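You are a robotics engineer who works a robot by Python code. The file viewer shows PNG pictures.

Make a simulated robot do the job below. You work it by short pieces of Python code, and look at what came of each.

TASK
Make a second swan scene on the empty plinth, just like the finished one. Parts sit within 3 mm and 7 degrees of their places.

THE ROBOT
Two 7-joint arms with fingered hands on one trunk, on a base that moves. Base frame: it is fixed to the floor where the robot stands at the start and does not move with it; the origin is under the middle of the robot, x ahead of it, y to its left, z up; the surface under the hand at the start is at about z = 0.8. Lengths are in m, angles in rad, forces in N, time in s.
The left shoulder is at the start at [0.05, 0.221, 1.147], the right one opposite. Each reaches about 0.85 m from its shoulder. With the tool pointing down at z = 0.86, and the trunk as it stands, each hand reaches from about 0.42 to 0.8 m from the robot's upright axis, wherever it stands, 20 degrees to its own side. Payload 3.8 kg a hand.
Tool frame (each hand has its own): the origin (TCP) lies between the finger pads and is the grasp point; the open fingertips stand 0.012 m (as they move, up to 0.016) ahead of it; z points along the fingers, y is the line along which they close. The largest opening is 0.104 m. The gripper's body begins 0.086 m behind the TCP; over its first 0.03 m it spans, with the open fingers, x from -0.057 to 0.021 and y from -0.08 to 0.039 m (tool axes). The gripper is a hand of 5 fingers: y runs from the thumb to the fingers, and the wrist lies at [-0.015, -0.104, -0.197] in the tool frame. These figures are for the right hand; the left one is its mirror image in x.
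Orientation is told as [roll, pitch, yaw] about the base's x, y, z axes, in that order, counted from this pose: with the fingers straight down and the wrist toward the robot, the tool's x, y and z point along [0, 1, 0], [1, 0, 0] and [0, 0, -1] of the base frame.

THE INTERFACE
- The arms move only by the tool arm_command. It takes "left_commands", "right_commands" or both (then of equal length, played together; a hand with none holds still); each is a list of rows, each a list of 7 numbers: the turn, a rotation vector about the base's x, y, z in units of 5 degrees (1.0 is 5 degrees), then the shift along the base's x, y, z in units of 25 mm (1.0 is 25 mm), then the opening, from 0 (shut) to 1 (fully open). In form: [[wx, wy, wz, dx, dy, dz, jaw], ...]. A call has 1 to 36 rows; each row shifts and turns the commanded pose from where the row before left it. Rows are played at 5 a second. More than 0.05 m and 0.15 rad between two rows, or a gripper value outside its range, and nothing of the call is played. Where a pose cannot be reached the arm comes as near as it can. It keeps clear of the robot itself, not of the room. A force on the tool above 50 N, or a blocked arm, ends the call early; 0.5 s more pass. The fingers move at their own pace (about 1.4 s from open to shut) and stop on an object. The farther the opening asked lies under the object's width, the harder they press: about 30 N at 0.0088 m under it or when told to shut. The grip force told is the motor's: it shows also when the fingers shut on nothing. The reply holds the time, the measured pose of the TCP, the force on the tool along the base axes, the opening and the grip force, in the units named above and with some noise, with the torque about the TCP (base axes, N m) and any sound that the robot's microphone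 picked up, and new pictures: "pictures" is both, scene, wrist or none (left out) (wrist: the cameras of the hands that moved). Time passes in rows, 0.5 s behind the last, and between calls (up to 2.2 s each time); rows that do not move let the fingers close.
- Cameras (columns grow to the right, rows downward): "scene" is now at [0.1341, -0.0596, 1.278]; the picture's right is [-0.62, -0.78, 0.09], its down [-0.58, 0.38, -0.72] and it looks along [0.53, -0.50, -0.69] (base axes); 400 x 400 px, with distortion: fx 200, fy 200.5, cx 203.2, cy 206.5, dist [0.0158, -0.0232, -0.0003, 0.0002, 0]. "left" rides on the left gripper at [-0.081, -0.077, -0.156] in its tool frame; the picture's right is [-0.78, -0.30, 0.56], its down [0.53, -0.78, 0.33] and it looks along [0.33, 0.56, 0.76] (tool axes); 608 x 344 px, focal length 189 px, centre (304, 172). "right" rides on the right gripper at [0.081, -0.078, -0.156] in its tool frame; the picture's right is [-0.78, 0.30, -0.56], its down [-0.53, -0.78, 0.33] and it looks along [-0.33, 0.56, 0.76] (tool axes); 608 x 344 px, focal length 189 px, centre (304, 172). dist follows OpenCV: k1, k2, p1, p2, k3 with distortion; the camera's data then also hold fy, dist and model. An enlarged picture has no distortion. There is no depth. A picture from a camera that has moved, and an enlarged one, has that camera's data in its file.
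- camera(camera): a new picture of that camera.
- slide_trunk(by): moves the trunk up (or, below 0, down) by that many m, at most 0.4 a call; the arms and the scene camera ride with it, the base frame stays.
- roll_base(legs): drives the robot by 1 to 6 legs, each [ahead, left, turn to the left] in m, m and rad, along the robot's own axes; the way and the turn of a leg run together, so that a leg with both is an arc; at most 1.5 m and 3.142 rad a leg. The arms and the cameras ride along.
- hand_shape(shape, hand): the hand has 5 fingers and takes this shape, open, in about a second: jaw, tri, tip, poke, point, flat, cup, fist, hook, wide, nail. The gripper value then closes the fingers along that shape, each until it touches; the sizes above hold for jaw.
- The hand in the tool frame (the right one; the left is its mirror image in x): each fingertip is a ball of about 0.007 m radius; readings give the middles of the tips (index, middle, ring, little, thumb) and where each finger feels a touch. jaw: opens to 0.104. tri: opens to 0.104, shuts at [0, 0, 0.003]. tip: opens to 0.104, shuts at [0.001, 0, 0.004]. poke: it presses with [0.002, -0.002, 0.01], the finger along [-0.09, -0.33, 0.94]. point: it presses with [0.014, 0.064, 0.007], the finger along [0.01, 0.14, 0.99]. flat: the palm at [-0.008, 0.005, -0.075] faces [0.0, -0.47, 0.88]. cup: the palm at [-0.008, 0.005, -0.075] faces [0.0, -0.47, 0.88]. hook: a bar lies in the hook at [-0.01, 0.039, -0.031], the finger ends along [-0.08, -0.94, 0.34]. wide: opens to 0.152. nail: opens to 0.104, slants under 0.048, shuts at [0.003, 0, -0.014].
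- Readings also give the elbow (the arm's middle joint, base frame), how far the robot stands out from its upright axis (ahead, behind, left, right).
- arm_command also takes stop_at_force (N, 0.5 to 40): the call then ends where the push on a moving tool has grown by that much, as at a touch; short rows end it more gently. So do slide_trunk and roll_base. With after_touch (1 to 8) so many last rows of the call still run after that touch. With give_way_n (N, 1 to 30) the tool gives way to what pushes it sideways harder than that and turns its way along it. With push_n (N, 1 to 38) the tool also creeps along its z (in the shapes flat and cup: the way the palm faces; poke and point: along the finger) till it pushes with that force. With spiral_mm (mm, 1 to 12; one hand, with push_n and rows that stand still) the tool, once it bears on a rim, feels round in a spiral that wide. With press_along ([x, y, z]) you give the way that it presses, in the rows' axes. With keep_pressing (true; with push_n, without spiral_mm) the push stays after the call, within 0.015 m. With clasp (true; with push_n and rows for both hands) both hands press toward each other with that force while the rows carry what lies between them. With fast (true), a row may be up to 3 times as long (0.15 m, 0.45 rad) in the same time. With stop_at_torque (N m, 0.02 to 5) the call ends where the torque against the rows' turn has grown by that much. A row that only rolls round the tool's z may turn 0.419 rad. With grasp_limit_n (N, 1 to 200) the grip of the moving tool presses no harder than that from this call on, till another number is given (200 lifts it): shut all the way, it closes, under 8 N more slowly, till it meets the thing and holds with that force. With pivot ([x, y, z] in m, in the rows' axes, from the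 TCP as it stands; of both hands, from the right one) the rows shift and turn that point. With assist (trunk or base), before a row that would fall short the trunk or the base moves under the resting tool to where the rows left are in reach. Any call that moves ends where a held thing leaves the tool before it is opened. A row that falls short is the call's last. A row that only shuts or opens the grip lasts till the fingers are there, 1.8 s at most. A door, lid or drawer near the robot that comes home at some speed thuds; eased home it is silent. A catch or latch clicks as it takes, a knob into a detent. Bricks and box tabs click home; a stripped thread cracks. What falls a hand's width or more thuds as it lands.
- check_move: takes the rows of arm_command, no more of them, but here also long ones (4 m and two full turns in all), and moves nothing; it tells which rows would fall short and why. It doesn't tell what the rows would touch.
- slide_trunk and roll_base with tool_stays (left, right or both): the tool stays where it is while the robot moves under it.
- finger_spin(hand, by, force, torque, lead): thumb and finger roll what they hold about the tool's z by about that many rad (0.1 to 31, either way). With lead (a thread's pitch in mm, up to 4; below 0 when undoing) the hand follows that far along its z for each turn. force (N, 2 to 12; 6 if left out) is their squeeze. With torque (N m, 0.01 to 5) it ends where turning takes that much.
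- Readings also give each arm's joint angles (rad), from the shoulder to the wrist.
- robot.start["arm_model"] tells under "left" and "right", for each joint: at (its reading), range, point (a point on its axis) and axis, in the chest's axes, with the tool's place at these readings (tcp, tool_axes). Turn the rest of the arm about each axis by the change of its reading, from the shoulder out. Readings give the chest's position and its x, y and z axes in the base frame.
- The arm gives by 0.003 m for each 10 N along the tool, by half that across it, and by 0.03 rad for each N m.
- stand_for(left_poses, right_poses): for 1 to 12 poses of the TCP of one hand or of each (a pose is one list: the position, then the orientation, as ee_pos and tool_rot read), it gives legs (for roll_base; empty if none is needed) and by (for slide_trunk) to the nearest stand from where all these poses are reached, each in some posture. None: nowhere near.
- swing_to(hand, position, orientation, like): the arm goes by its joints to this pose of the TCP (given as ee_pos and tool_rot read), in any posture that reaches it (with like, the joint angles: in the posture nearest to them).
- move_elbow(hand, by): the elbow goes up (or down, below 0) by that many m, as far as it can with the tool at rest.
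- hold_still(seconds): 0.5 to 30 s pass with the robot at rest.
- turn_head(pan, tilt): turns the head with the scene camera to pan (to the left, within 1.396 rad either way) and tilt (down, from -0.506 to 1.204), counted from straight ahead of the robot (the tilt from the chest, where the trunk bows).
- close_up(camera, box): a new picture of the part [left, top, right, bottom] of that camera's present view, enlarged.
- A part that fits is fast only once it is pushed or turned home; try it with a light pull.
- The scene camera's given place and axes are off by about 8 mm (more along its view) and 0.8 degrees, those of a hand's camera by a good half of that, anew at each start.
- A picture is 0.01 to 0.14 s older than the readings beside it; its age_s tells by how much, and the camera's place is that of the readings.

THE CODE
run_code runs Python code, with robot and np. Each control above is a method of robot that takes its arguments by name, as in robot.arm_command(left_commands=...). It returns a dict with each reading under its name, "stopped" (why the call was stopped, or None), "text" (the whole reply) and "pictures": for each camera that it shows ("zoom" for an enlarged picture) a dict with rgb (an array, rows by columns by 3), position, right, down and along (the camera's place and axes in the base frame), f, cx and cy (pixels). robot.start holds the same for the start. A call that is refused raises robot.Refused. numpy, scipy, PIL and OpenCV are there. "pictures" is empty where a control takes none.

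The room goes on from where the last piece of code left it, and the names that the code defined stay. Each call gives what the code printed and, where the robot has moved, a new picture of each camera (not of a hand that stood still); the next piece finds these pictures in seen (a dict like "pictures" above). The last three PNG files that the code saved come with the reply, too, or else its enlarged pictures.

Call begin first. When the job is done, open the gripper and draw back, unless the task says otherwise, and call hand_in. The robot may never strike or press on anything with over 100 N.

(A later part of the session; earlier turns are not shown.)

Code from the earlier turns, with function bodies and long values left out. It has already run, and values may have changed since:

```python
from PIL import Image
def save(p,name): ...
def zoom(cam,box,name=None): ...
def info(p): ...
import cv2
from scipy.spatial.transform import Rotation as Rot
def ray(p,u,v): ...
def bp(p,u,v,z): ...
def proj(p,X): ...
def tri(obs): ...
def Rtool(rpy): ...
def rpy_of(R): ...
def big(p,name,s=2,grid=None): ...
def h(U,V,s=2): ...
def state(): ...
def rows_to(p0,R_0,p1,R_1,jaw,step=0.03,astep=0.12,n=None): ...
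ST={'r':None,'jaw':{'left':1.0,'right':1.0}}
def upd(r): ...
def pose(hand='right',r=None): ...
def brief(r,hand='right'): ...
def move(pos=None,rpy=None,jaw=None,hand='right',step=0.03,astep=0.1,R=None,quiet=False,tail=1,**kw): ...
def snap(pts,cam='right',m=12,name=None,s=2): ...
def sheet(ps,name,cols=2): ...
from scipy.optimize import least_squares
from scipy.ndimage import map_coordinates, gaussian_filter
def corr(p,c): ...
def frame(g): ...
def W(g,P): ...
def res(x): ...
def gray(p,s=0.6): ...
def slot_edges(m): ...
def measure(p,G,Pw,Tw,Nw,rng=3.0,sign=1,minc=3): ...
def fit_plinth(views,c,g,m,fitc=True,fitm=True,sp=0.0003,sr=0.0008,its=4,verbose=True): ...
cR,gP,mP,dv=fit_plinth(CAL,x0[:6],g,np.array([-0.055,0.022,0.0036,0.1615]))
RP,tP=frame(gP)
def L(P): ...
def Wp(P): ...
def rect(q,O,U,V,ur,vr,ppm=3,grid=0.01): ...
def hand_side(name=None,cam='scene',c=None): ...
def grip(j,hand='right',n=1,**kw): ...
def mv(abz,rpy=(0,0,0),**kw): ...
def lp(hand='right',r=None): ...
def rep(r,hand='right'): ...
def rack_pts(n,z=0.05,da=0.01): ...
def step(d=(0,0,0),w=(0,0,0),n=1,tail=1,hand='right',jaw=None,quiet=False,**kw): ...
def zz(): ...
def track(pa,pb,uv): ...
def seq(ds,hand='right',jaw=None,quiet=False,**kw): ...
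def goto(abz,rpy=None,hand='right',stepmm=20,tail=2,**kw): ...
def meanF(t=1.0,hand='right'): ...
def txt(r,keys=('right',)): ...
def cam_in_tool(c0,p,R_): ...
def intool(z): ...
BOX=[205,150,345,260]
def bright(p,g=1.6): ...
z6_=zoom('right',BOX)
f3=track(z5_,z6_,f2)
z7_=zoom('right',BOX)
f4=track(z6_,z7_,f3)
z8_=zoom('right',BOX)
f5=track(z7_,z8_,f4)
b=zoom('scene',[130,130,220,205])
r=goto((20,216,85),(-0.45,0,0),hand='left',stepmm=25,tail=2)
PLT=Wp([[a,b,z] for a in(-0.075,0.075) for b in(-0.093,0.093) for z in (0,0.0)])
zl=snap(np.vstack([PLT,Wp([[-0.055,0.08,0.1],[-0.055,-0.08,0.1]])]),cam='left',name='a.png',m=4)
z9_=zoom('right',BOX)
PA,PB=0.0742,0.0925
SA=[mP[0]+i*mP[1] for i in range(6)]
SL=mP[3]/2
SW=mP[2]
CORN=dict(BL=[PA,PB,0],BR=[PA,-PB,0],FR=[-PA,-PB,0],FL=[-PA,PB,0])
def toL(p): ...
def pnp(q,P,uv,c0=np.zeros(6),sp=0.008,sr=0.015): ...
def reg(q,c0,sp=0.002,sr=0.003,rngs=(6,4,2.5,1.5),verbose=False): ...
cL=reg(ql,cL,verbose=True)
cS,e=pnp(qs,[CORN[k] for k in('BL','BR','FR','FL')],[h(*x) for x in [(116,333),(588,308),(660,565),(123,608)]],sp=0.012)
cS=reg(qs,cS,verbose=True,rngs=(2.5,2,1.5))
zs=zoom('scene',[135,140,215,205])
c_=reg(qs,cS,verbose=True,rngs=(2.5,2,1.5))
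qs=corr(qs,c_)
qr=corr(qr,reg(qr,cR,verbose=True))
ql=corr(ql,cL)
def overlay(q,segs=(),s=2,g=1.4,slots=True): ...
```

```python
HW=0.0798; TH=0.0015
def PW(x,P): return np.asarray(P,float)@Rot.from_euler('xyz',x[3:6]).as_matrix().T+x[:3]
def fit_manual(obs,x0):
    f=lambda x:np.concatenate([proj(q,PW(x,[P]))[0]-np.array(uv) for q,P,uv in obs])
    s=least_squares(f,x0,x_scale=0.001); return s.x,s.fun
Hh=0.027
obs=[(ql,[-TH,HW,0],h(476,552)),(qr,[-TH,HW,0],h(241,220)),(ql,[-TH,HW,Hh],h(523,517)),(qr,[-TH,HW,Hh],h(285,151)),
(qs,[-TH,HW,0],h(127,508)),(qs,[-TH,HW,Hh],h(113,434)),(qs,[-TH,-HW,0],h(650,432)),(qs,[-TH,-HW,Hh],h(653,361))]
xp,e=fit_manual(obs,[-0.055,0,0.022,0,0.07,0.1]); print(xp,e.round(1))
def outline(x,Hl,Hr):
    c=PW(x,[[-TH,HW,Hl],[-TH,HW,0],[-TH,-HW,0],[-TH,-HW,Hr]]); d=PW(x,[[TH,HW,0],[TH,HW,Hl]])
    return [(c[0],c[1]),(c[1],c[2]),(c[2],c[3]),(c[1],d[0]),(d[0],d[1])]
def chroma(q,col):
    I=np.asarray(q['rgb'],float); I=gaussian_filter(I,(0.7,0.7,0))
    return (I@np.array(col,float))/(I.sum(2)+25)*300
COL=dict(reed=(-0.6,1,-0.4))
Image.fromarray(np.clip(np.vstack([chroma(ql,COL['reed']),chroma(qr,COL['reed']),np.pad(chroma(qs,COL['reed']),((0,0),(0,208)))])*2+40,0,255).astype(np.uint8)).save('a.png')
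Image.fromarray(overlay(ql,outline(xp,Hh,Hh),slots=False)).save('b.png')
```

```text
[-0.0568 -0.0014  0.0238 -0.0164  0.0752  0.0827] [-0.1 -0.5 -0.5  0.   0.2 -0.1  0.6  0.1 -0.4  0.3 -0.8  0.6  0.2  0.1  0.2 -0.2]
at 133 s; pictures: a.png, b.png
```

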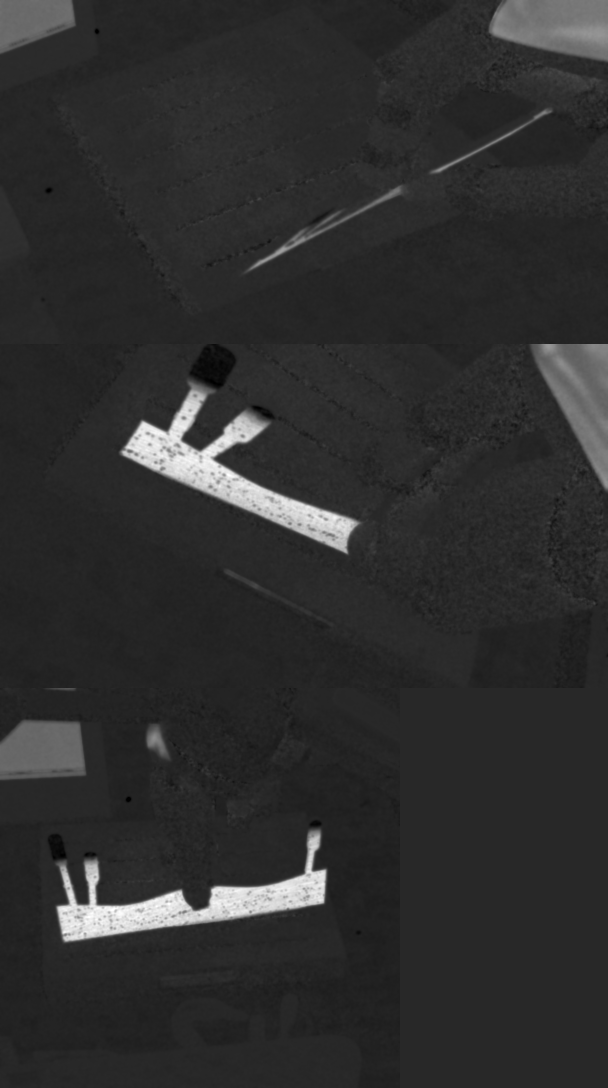

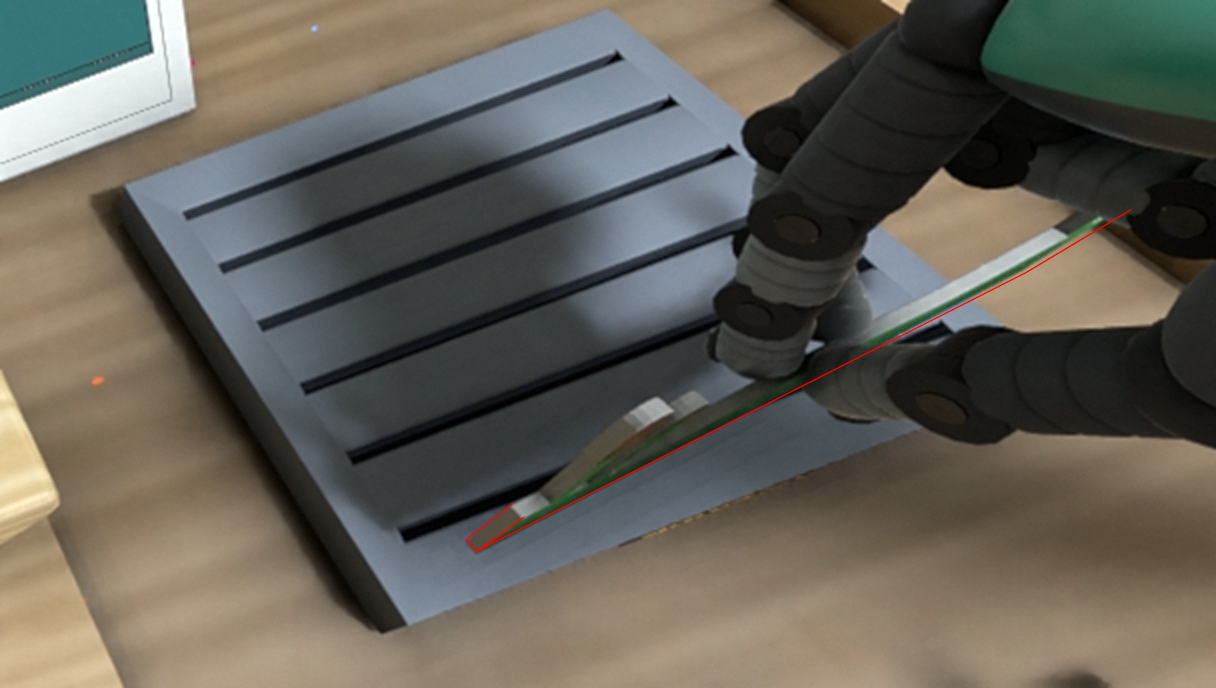

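```python
CC=dict(right=cR.copy(),left=cL.copy(),scene=cS.copy())
def grab(cam,pts,m=4):
    p=robot.camera(camera=cam)['pictures'][cam]
    uv=proj(corr(toL(p),CC[cam]),pts); H,W_=p['rgb'].shape[:2]
    b=[max(0,uv[:,0].min()-m),max(0,uv[:,1].min()-m),min(W_,uv[:,0].max()+m),min(H,uv[:,1].max()+m)]
    return toL(zoom(cam,b))
PN=dict(name='reed',Hl=0.027,Hr=0.027,col=COL['reed'],slot=0,thr=25)
def tool_L(r=None):
    p,R_=pose('right',r); return L(p),RP.T@R_
def set_inhand(x):
    p,R_=tool_L(); PN['ih']=(R_.T@(x[:3]-p),R_.T@Rot.from_euler('xyz',x[3:6]).as_matrix())
def predict():
    p,R_=tool_L(); t,Rr=PN['ih']; return np.r_[p+R_@t,Rot.from_matrix(R_@Rr).as_euler('xyz')]
def panel_edges():
    E=[([-TH,y,0],[0,1,0],[0,0,1]) for y in np.linspace(-HW+0.002,HW-0.002,50)]
    E+=[([-TH,HW,z],[0,0,1],[0,-1,0]) for z in np.linspace(0.002,PN['Hl']-0.003,14)]
    E+=[([-TH,-HW,z],[0,0,1],[0,1,0]) for z in np.linspace(0.002,PN['Hr']-0.003,14)]
    E+=PN.get('extra',[])
    return [np.array(e,float) for e in zip(*E)]
def views(x,cams=('left','right','scene'),verbose=False):
    a=SA[PN['slot']]
    pts=np.vstack([[[aa,b,0] for aa in (max(-0.06,a-0.05),min(0.06,a+0.07)) for b in(-0.085,0.085)],PW(x,[[0,s*HW,z] for s in(1,-1) for z in (0,min(PN['Hl'],0.07))])])
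    V={}
    for cam in cams:
        q=grab(cam,pts); c=reg(q,CC[cam],rngs=(3,2,1.5) if cam=='scene' else (5,3,2,1.5),sp=0.0012,sr=0.002,verbose=verbose); V[cam]=corr(q,c)
    return V
def fit_panel(V,x0,rngs=(12,6,3,2),verbose=False):
    P,T,N=panel_edges(); x=np.array(x0); C={k:chroma(q,PN['col']) for k,q in V.items()}
    for rng in rngs:
        M={}
        R_=Rot.from_euler('xyz',x[3:6]).as_matrix(); Pw=PW(x,P)
        for k,q in V.items():
            uv,n,ok=measure(q,C[k],Pw,T@R_.T,N@R_.T,rng=rng,minc=PN['thr']/4)
            i=uv+n*2; o=uv-n*2.5
            ci=map_coordinates(C[k],[i[:,1],i[:,0]],order=1,mode='nearest'); co=map_coordinates(C[k],[o[:,1],o[:,0]],order=1,mode='nearest')
            ok&=(ci>PN['thr'])&(co<ci-PN['thr']*0.7)&(Pw[:,2]>0.0008)
            if (q['position']-x[:3])@R_[:,0]>-0.012: ok[:]=False
            M[k]=(uv,n,ok)
        f=lambda x_:np.concatenate([((proj(V[k],PW(x_,P))-M[k][0])*M[k][1]).sum(1)[M[k][2]] for k in V]+[(x_-x0)/np.array([0.003]*3+[0.05]*3)*0.3])
        s=least_squares(f,x,x_scale=0.001,loss='cauchy',f_scale=max(0.4,rng/4)); x=s.x
    if verbose: print({k:int(M[k][2].sum()) for k in M},'med',np.median(np.abs(s.fun)).round(2))
    return x
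def look(show=True,cams=('left','right','scene'),verbose=True,x0=None):
    x0=predict() if x0 is None else x0
    V=views(x0,cams); x=fit_panel(V,x0,verbose=verbose); set_inhand(x); PN['x']=x; PN['V']=V
    c=PW(x,[[0,HW,0],[0,-HW,0]]); c[:,0]-=SA[PN['slot']]
    if verbose: print(' t',ST['r']['time_s'],'Lcorner',(c[0]*1000).round(2),'Rcorner',(c[1]*1000).round(2),'rpy',x[3:].round(4))
    if show: showV(V,x)
    return x,c
def showV(V,x):
    for k,n in zip(V,('a.png','b.png','c.png')): Image.fromarray(overlay(V[k],outline(x,PN['Hl'],PN['Hr']),slots=False)).save(n)
def place(cabz,rpy,y=HW,n=None,tail=1,**kw):
    "move so that the panel's bottom point at y comes to cabz (mm; a from the slot's middle) with orientation rpy"
    x=PN['x']; p,R_=tool_L(); Rn=Rot.from_euler('xyz',rpy).as_matrix(); dR=Rn@Rot.from_euler('xyz',x[3:6]).as_matrix().T
    c=PW(x,[0,y,0]); cn=np.array(cabz,float)/1000+[SA[PN['slot']],0,0]
    d=(cn+dR@(p-c)-p)*1000; w=Rot.from_matrix(dR).as_rotvec()
    if n is None: n=int(max(1,np.ceil(np.linalg.norm(d)/8),np.ceil(np.linalg.norm(w)/0.06)))
    return seq([list(d/n)+list(w/n)]*n+[(0,0,0)]*tail,**kw)
set_inhand(xp); PN['x']=xp
seq([(-18,0,-5)]*2,hand='left')
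x,c=look(show=False)
place((0,76,8),(-0.06,0,0))
x,c=look()
```

```text
l abz [-15.45 210.84  74.81] rpy [-0.449  -0.003   0.0002] F [-0.5  -0.08 -0.5 ] T [ 0.026 -0.012  0.   ] gap 0.0001 grip 0.0 
{'left': 54, 'right': 39, 'scene': 76} med 0.26
 t 134.1 Lcorner [-8.63 78.14 23.03] Rcorner [  6.12 -80.77  24.4 ] rpy [-0.0086  0.087   0.0918]
r abz [-53.94  -3.25  44.41] rpy [-0.048  -0.096  -0.0838] F [ 0.94  0.34 -0.5 ] T [-0.004  0.041 -0.01 ] gap 0.0 grip 7.7 
{'left': 52, 'right': 40, 'scene': 78} med 0.26
 t 135.0 Lcorner [-0.19 74.94  8.77] Rcorner [  0.51 -84.41  17.53] rpy [-0.0549  0.0035  0.0042]
at 135 s; pictures: scene, right, left, a.png, b.png, c.png
```

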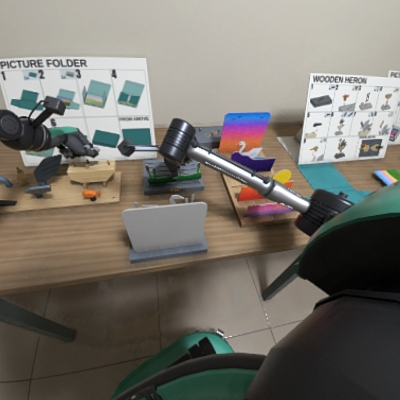

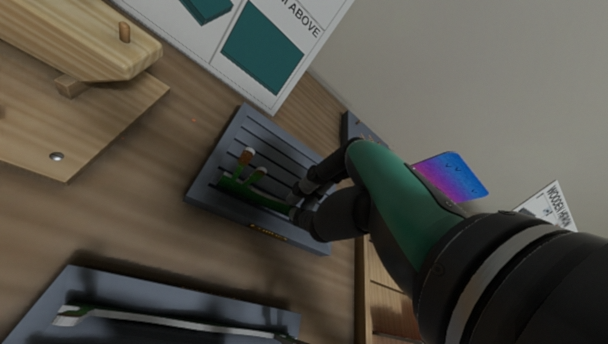

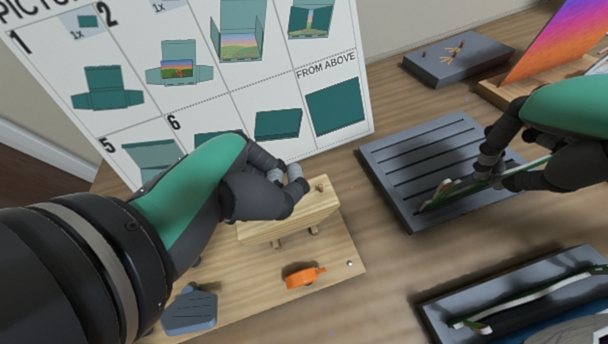

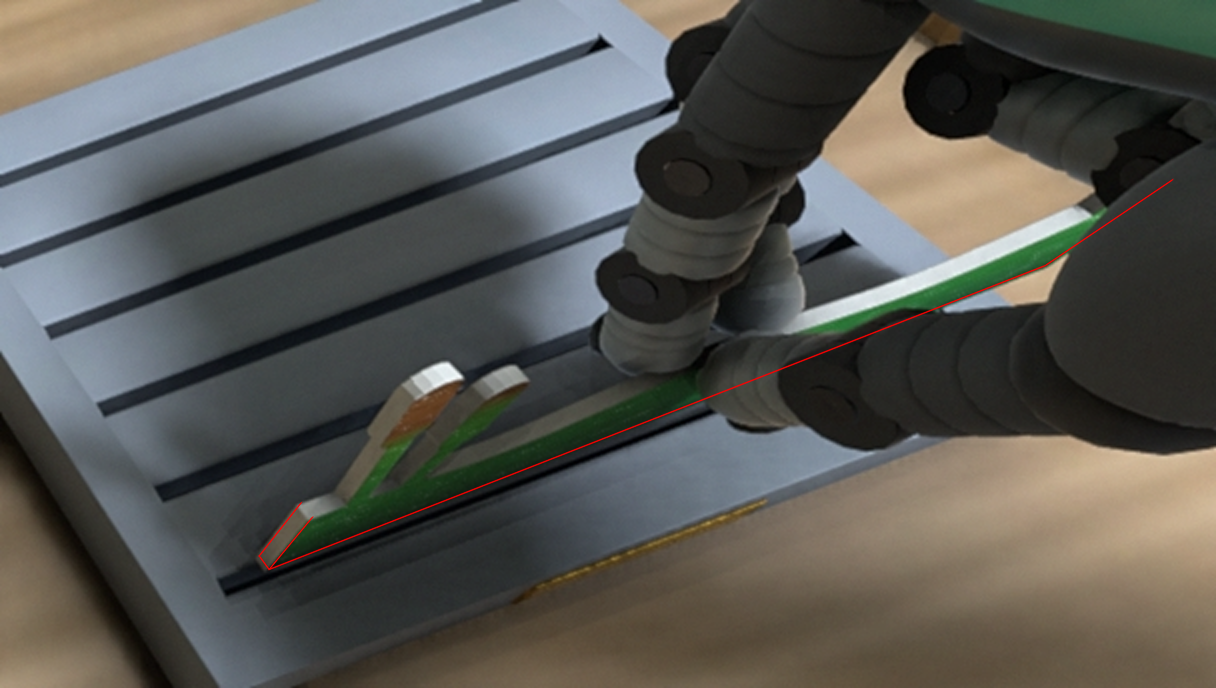

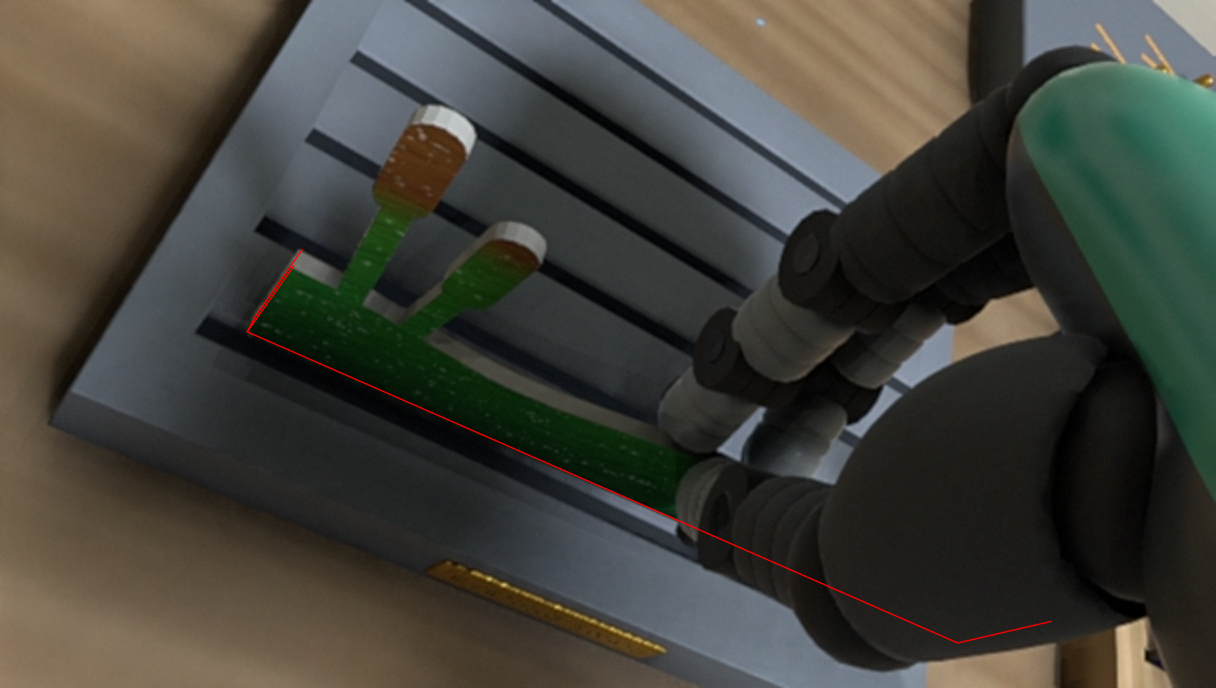

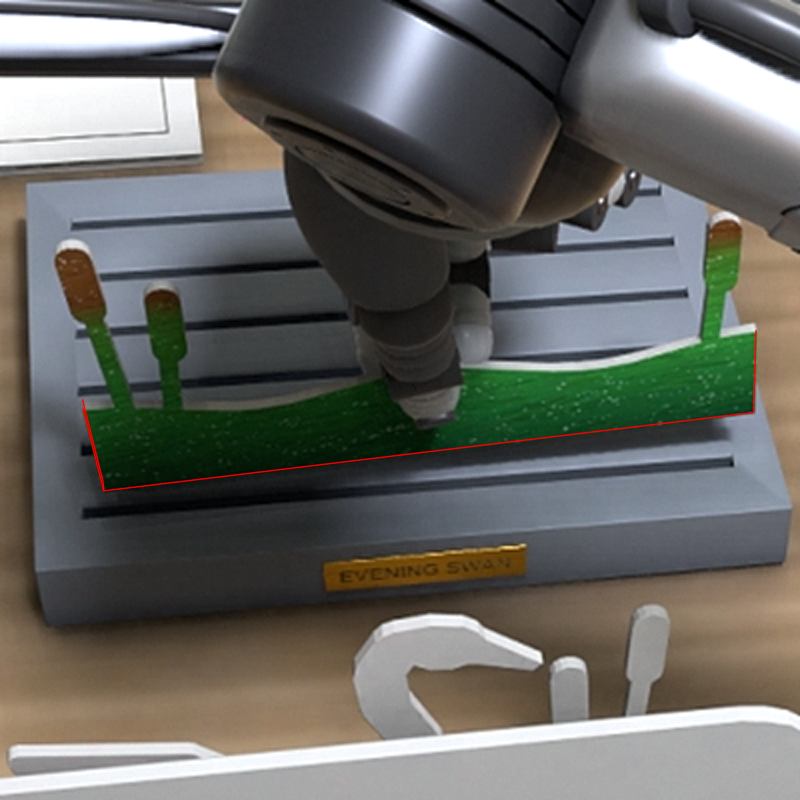

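```python
def hover(z=1.5,b=77,roll=-0.06,tol=0.35,tries=5,y=HW,pitch=0):
    k=0 if y>0 else 1
    for i in range(tries):
        place((0,b,z),(roll,pitch,0),y=y,quiet=True)
        x,c=look(show=False)
        if abs(c[k,0])<tol/1000 and c[k,2]<0.0035: return x,c,True
    return x,c,False
x,c,ok=hover()
if ok:
    seq([(0,0,-2)]*2+[(0,0,0)],stop_at_force=3)
    x,c=look()
else: showV(PN['V'],x)
```

```text
{'left': 52, 'right': 39, 'scene': 74} med 0.3
 t 135.6 Lcorner [-1.1  78.02  1.52] Rcorner [ -1.29 -81.49   7.08] rpy [-0.0349  0.0185 -0.0018]
{'left': 44, 'right': 40, 'scene': 74} med 0.29
 t 136.0 Lcorner [ 0.02 76.36  1.3 ] Rcorner [ -0.5  -82.72  14.1 ] rpy [-0.0803 -0.0106 -0.0024]
r abz [-54.52  -1.97  35.21] rpy [-0.078  -0.117  -0.0858] F [ 1.03  0.38 -0.2 ] T [-0.022  0.003 -0.02 ] gap 0.0 grip 7.8 
{'left': 40, 'right': 25, 'scene': 62} med 0.3
 t 137.0 Lcorner [ 0.08 76.38 -3.02] Rcorner [  1.75 -82.64  10.48] rpy [-0.0847  0.0115  0.0095]
at 137 s; pictures: scene, right, a.png, b.png, c.png
```

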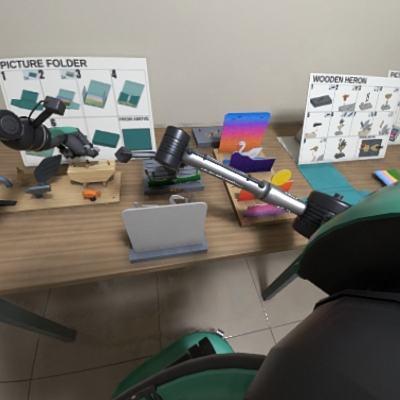

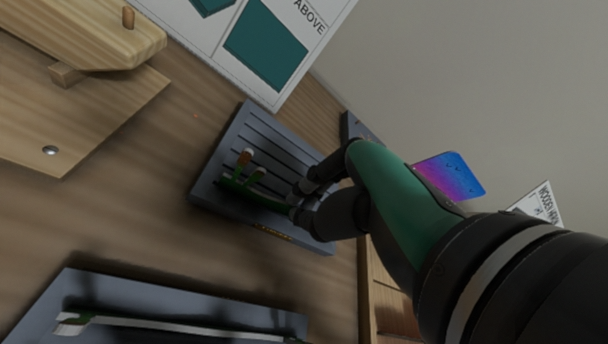

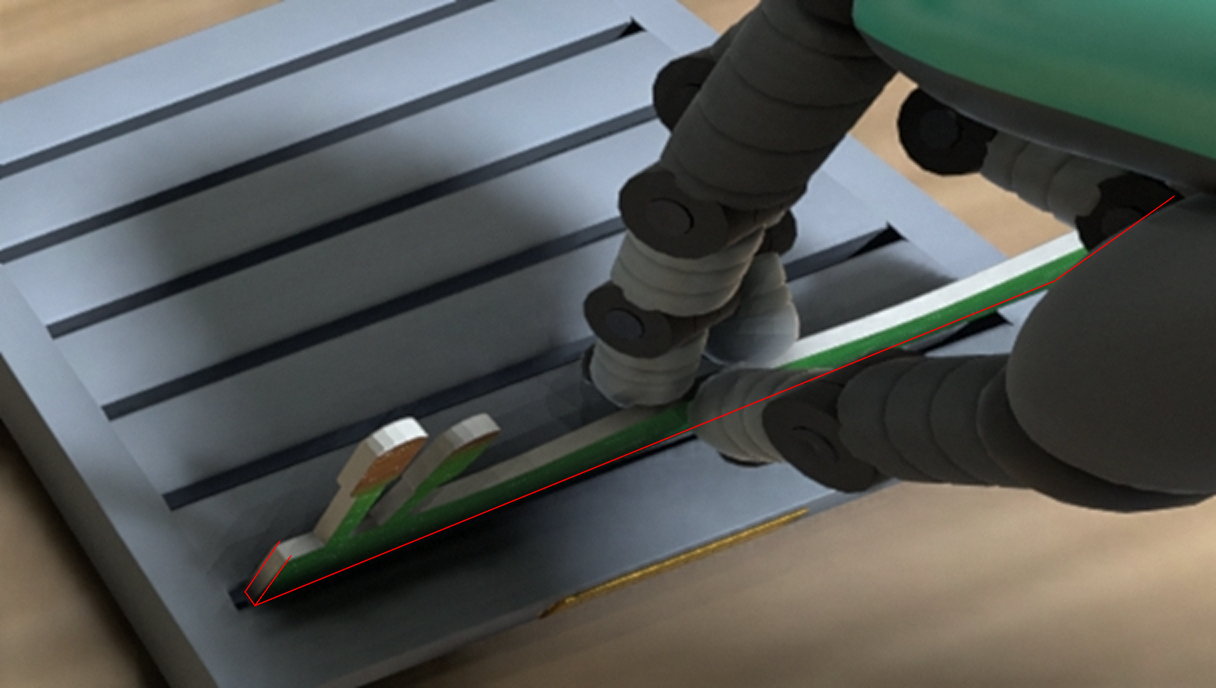

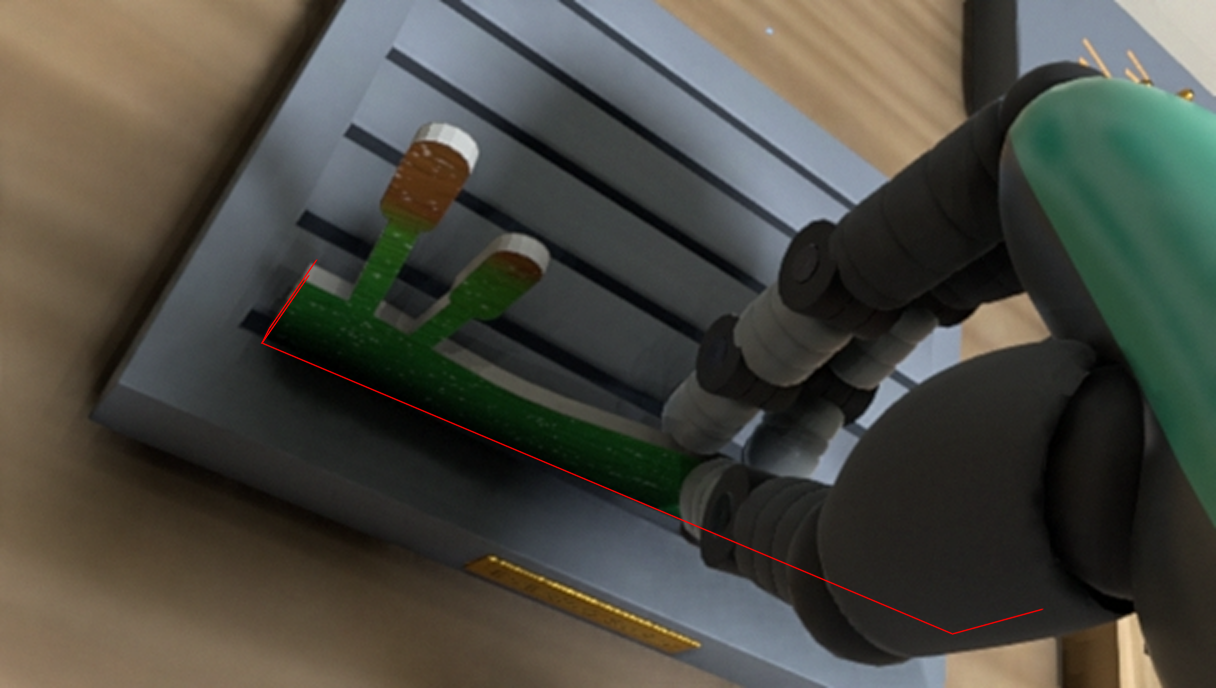

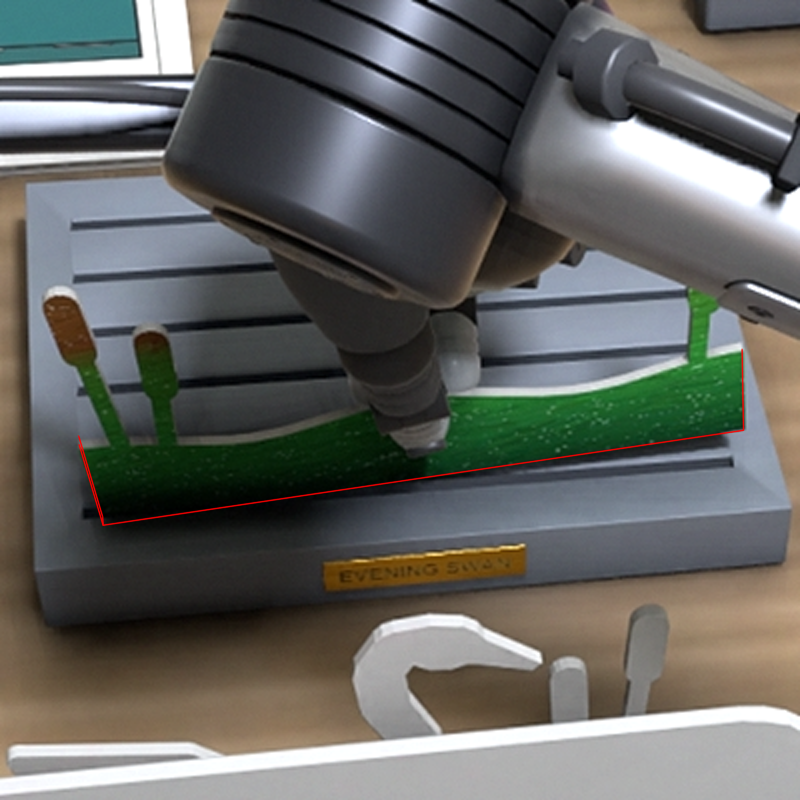

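```python
def learn(V,x,vmax,excl=(),vmin=0.004):
    PN['cont']={}
    R_=Rot.from_euler('xyz',x[3:6]).as_matrix()
    for k,q in V.items():
        if k=='left': continue
        C=chroma(q,PN['col']); ys=np.arange(-HW-0.004,HW+0.004,0.0004); vs=np.arange(-0.003,vmax,0.0004)
        yy,vv=np.meshgrid(ys,vs); P=np.stack([np.full(yy.size,-TH),yy.ravel(),vv.ravel()],1); uv=proj(q,PW(x,P))
        I=map_coordinates(C,[uv[:,1],uv[:,0]],order=1,cval=np.nan).reshape(yy.shape)
        bad=cv2.dilate(np.isnan(I).astype(np.uint8),np.ones((11,11)))>0
        I=gaussian_filter(np.nan_to_num(I),1.5); lev=max(PN['thr'],0.5*np.median(I[I>PN['thr']]))
        cs,_=cv2.findContours((I>lev).astype(np.uint8),cv2.RETR_EXTERNAL,cv2.CHAIN_APPROX_NONE)
        gy,gx=np.gradient(gaussian_filter(I,2)); E=[]
        for c in cs:
            if len(c)<60: continue
            for j,i in c[::8,0]:
                y,v=ys[j],vs[i]
                if v<vmin or v>vmax-0.003 or abs(y)>HW-0.002 or bad[i,j] or any(lo<y<hi for lo,hi in excl): continue
                n=np.array([0,gx[i,j],gy[i,j]]); n/=np.linalg.norm(n)+1e-9
                E.append(([-TH,y,v],[0,n[2],-n[1]],n))
        if not E: continue
        P,T,N=[np.array(e,float) for e in zip(*E)]
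        uv,n,ok=measure(q,C,PW(x,P),T@R_.T,N@R_.T,rng=2,minc=PN['thr']/4)
        Pn=[]
        for u in uv:
            o,d=ray(q,*u); o=R_.T@(o-x[:3]); d=R_.T@d; Pn.append(o+d*(-TH-o[0])/d[0])
        PN['cont'][k]=(np.array(Pn)[ok],T[ok],N[ok])
    print({k:len(v[0]) for k,v in PN['cont'].items()})
def fit_panel(V,x0,rngs=(12,6,3,2),verbose=False):
    base=panel_edges(); x=np.array(x0); C={k:chroma(q,PN['col']) for k,q in V.items()}
    ED={k:[np.vstack([b,c]) for b,c in zip(base,PN['cont'][k])] if k in PN.get('cont',{}) else base for k in V}
    for rng in rngs:
        M={}
        R_=Rot.from_euler('xyz',x[3:6]).as_matrix()
        for k,q in V.items():
            P,T,N=ED[k]; Pw=PW(x,P)
            uv,n,ok=measure(q,C[k],Pw,T@R_.T,N@R_.T,rng=rng,minc=PN['thr']/4)
            i=uv+n*2; o=uv-n*2.5
            ci=map_coordinates(C[k],[i[:,1],i[:,0]],order=1,mode='nearest'); co=map_coordinates(C[k],[o[:,1],o[:,0]],order=1,mode='nearest')
            ok&=(ci>PN['thr'])&(co<ci-PN['thr']*0.7)&(Pw[:,2]>0.001)
            for occ in PN.get('occ',[]): ok&=~occ(q['position'],Pw)
            if (q['position']-x[:3])@R_[:,0]>-0.012: ok[:]=False
            M[k]=(uv,n,ok)
        f=lambda x_:np.concatenate([((proj(V[k],PW(x_,ED[k][0]))-M[k][0])*M[k][1]).sum(1)[M[k][2]] for k in V]+[(x_-x0)/np.array([0.003]*3+[0.05]*3)*0.3])
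        s=least_squares(f,x,x_scale=0.001,loss='cauchy',f_scale=max(0.4,rng/4)); x=s.x
    if verbose: print({k:int(M[k][2].sum()) for k in M},'med',np.median(np.abs(s.fun)).round(2),end='')
    return x
learn(PN['V'],PN['x'],0.055,excl=[(-0.022,0.018)],vmin=0.015)
place((0,79.3,-5),(-0.05,0,0),n=2,stop_at_force=4); x,c=look()
```

```text
{'right': 50, 'scene': 80}
r abz [-56.34   0.98  30.41] rpy [-0.041  -0.125  -0.1018] F [-0.28 -0.1   0.1 ] T [0.006 0.013 0.01 ] gap 0.0 grip 7.9 
{'left': 28, 'right': 55, 'scene': 116} med 0.21 t 138.0 Lcorner [-0.07 78.42 -6.25] Rcorner [ -0.5  -80.88   3.5 ] rpy [-0.0611 -0.0161 -0.0017]
at 138 s; pictures: scene, right, a.png, b.png, c.png
```

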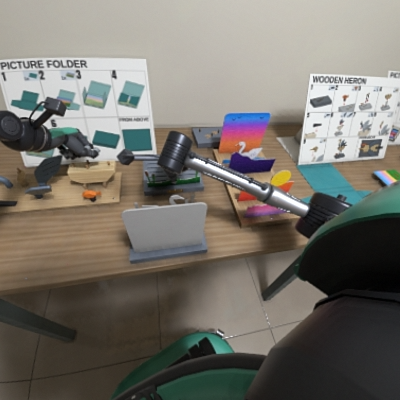

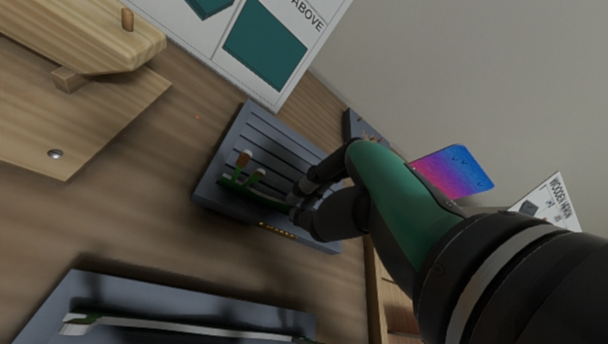

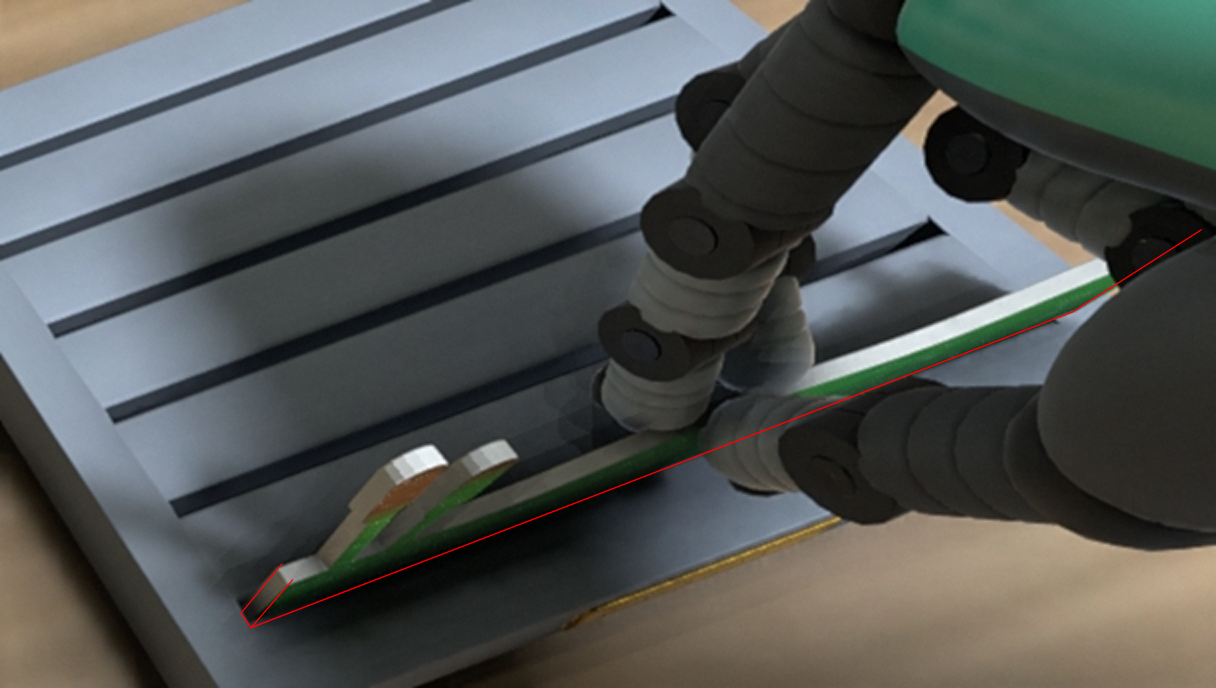

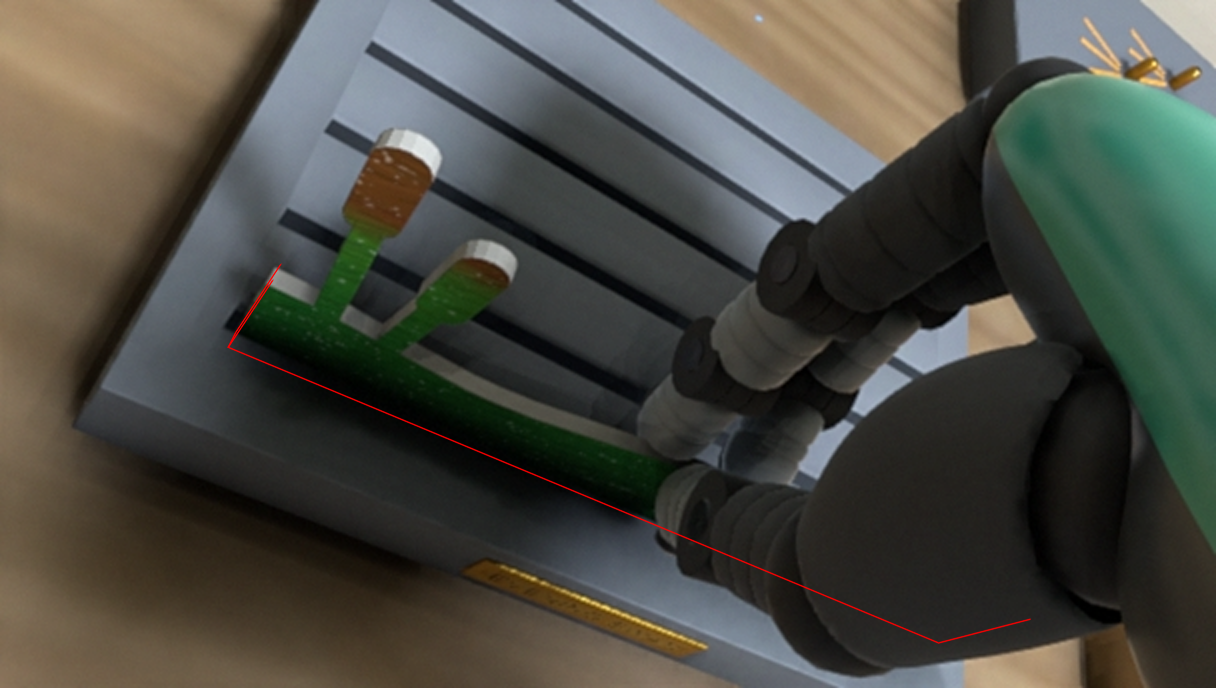

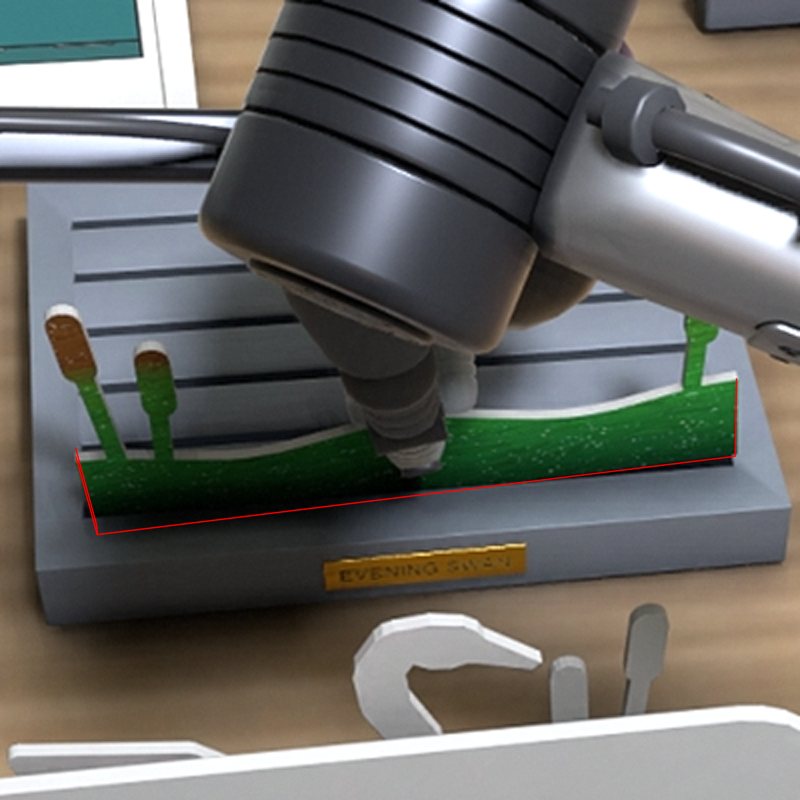

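```python
place((0,80.0,-6.5),(-0.05,0,0),n=1,stop_at_force=4); x,c=look(show=False)
if c[1,1]>-0.0806:
    place((0,79.9,-7),(0,0,0),n=3,stop_at_force=4); x,c=look()
```

```text
r abz [-53.72   1.09  29.11] rpy [-0.032  -0.108  -0.0928] F [ 0.01  0.85 -1.  ] T [ 0.016 -0.015  0.02 ] gap 0.0 grip 7.6 
{'left': 14, 'right': 58, 'scene': 106} med 0.19 t 138.6 Lcorner [ 0.23 79.91 -6.14] Rcorner [  1.04 -79.5    1.6 ] rpy [-0.0485  0.0063  0.0048]
r abz [-55.14   0.04  23.81] rpy [ 0.02   -0.112  -0.1068] F [-0.5  -0.08 -0.1 ] T [-0.019 -0.007 -0.02 ] gap 0.0 grip 8.6 
{'left': 7, 'right': 59, 'scene': 98} med 0.12 t 139.8 Lcorner [-0.09 79.77 -7.7 ] Rcorner [  0.9  -79.83  -7.27] rpy [-0.0027 -0.0155  0.0062]
at 140 s; pictures: scene, right, a.png, b.png, c.png
```

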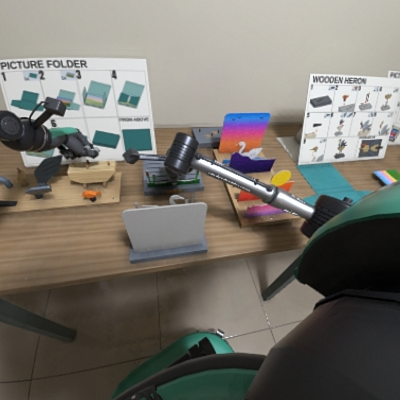

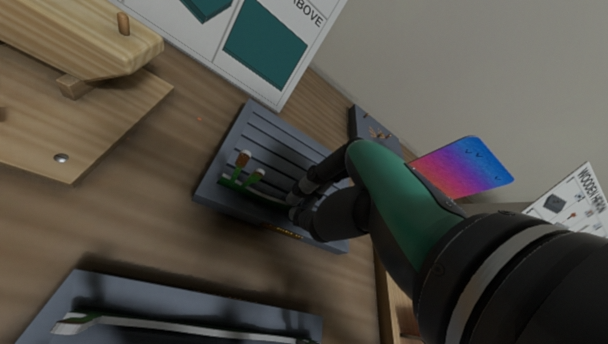

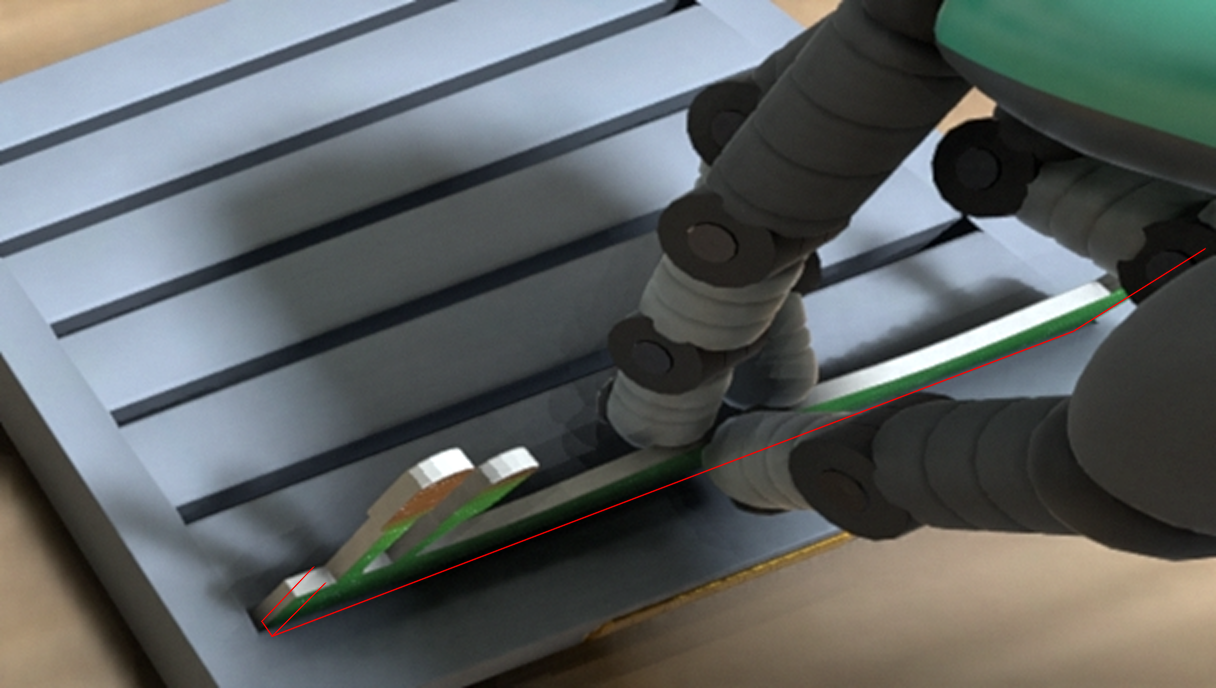

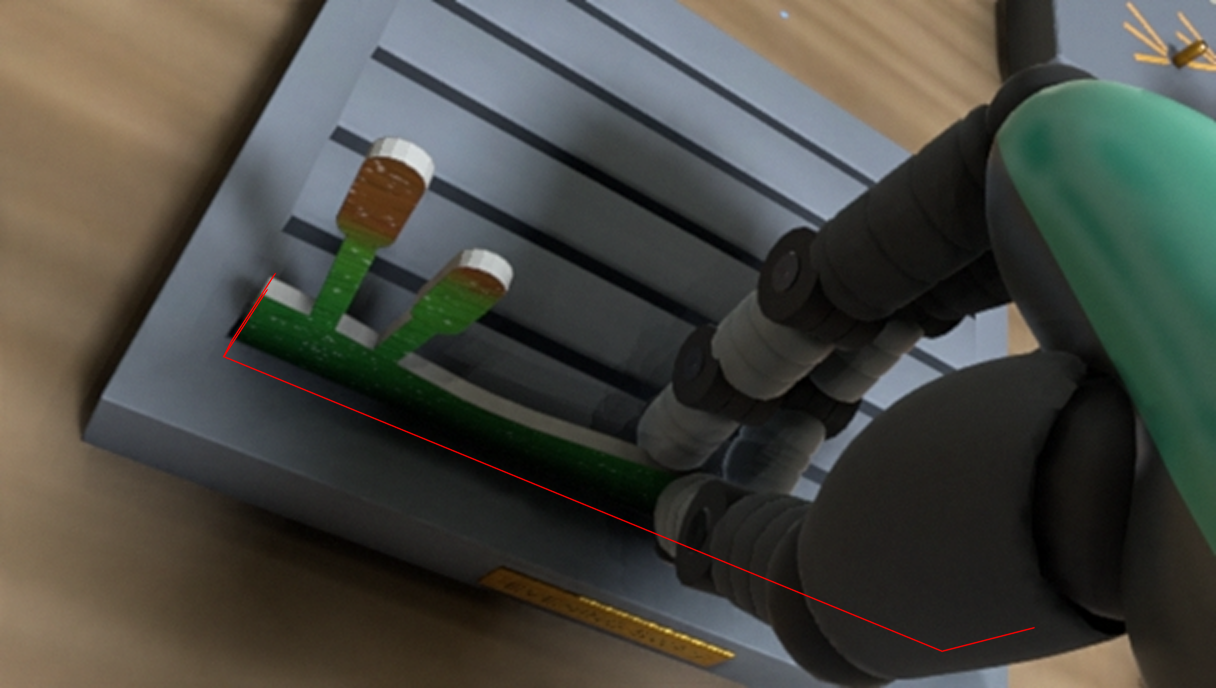

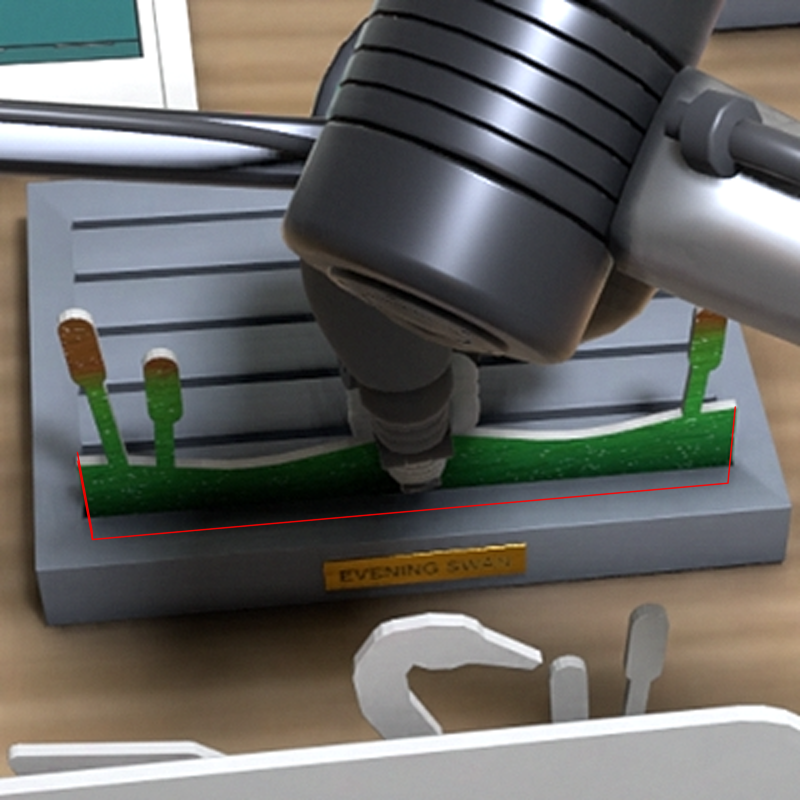

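```python
r=seq([(0,0,-1.5)]*8+[(0,0,0)],stop_at_force=3); print(r['right_touch'])
x,c=look()
```

```text
r abz [-55.09   0.48  19.21] rpy [ 0.02   -0.112  -0.1068] F [-0.2  -0.61  1.5 ] T [-0.013  0.006 -0.01 ] gap 0.0 grip 8.0 stopped in row 7 (right hand): the force on the tool changed by as much as was asked; the commanded pose now lies on the row's line, as far along as the tool got
[[0.0087, -0.0004, 0.0035], [-0.0094, 0.0011, 0.0034], None, None, [0.0011, -0.0025, 0.0033]]
{'left': 6, 'right': 54, 'scene': 91} med 0.18 t 141.6 Lcorner [  0.08  80.41 -11.53] Rcorner [  1.2  -79.17 -13.53] rpy [ 0.0125 -0.0118  0.0069]
at 142 s; pictures: scene, right, a.png, b.png, c.png
```

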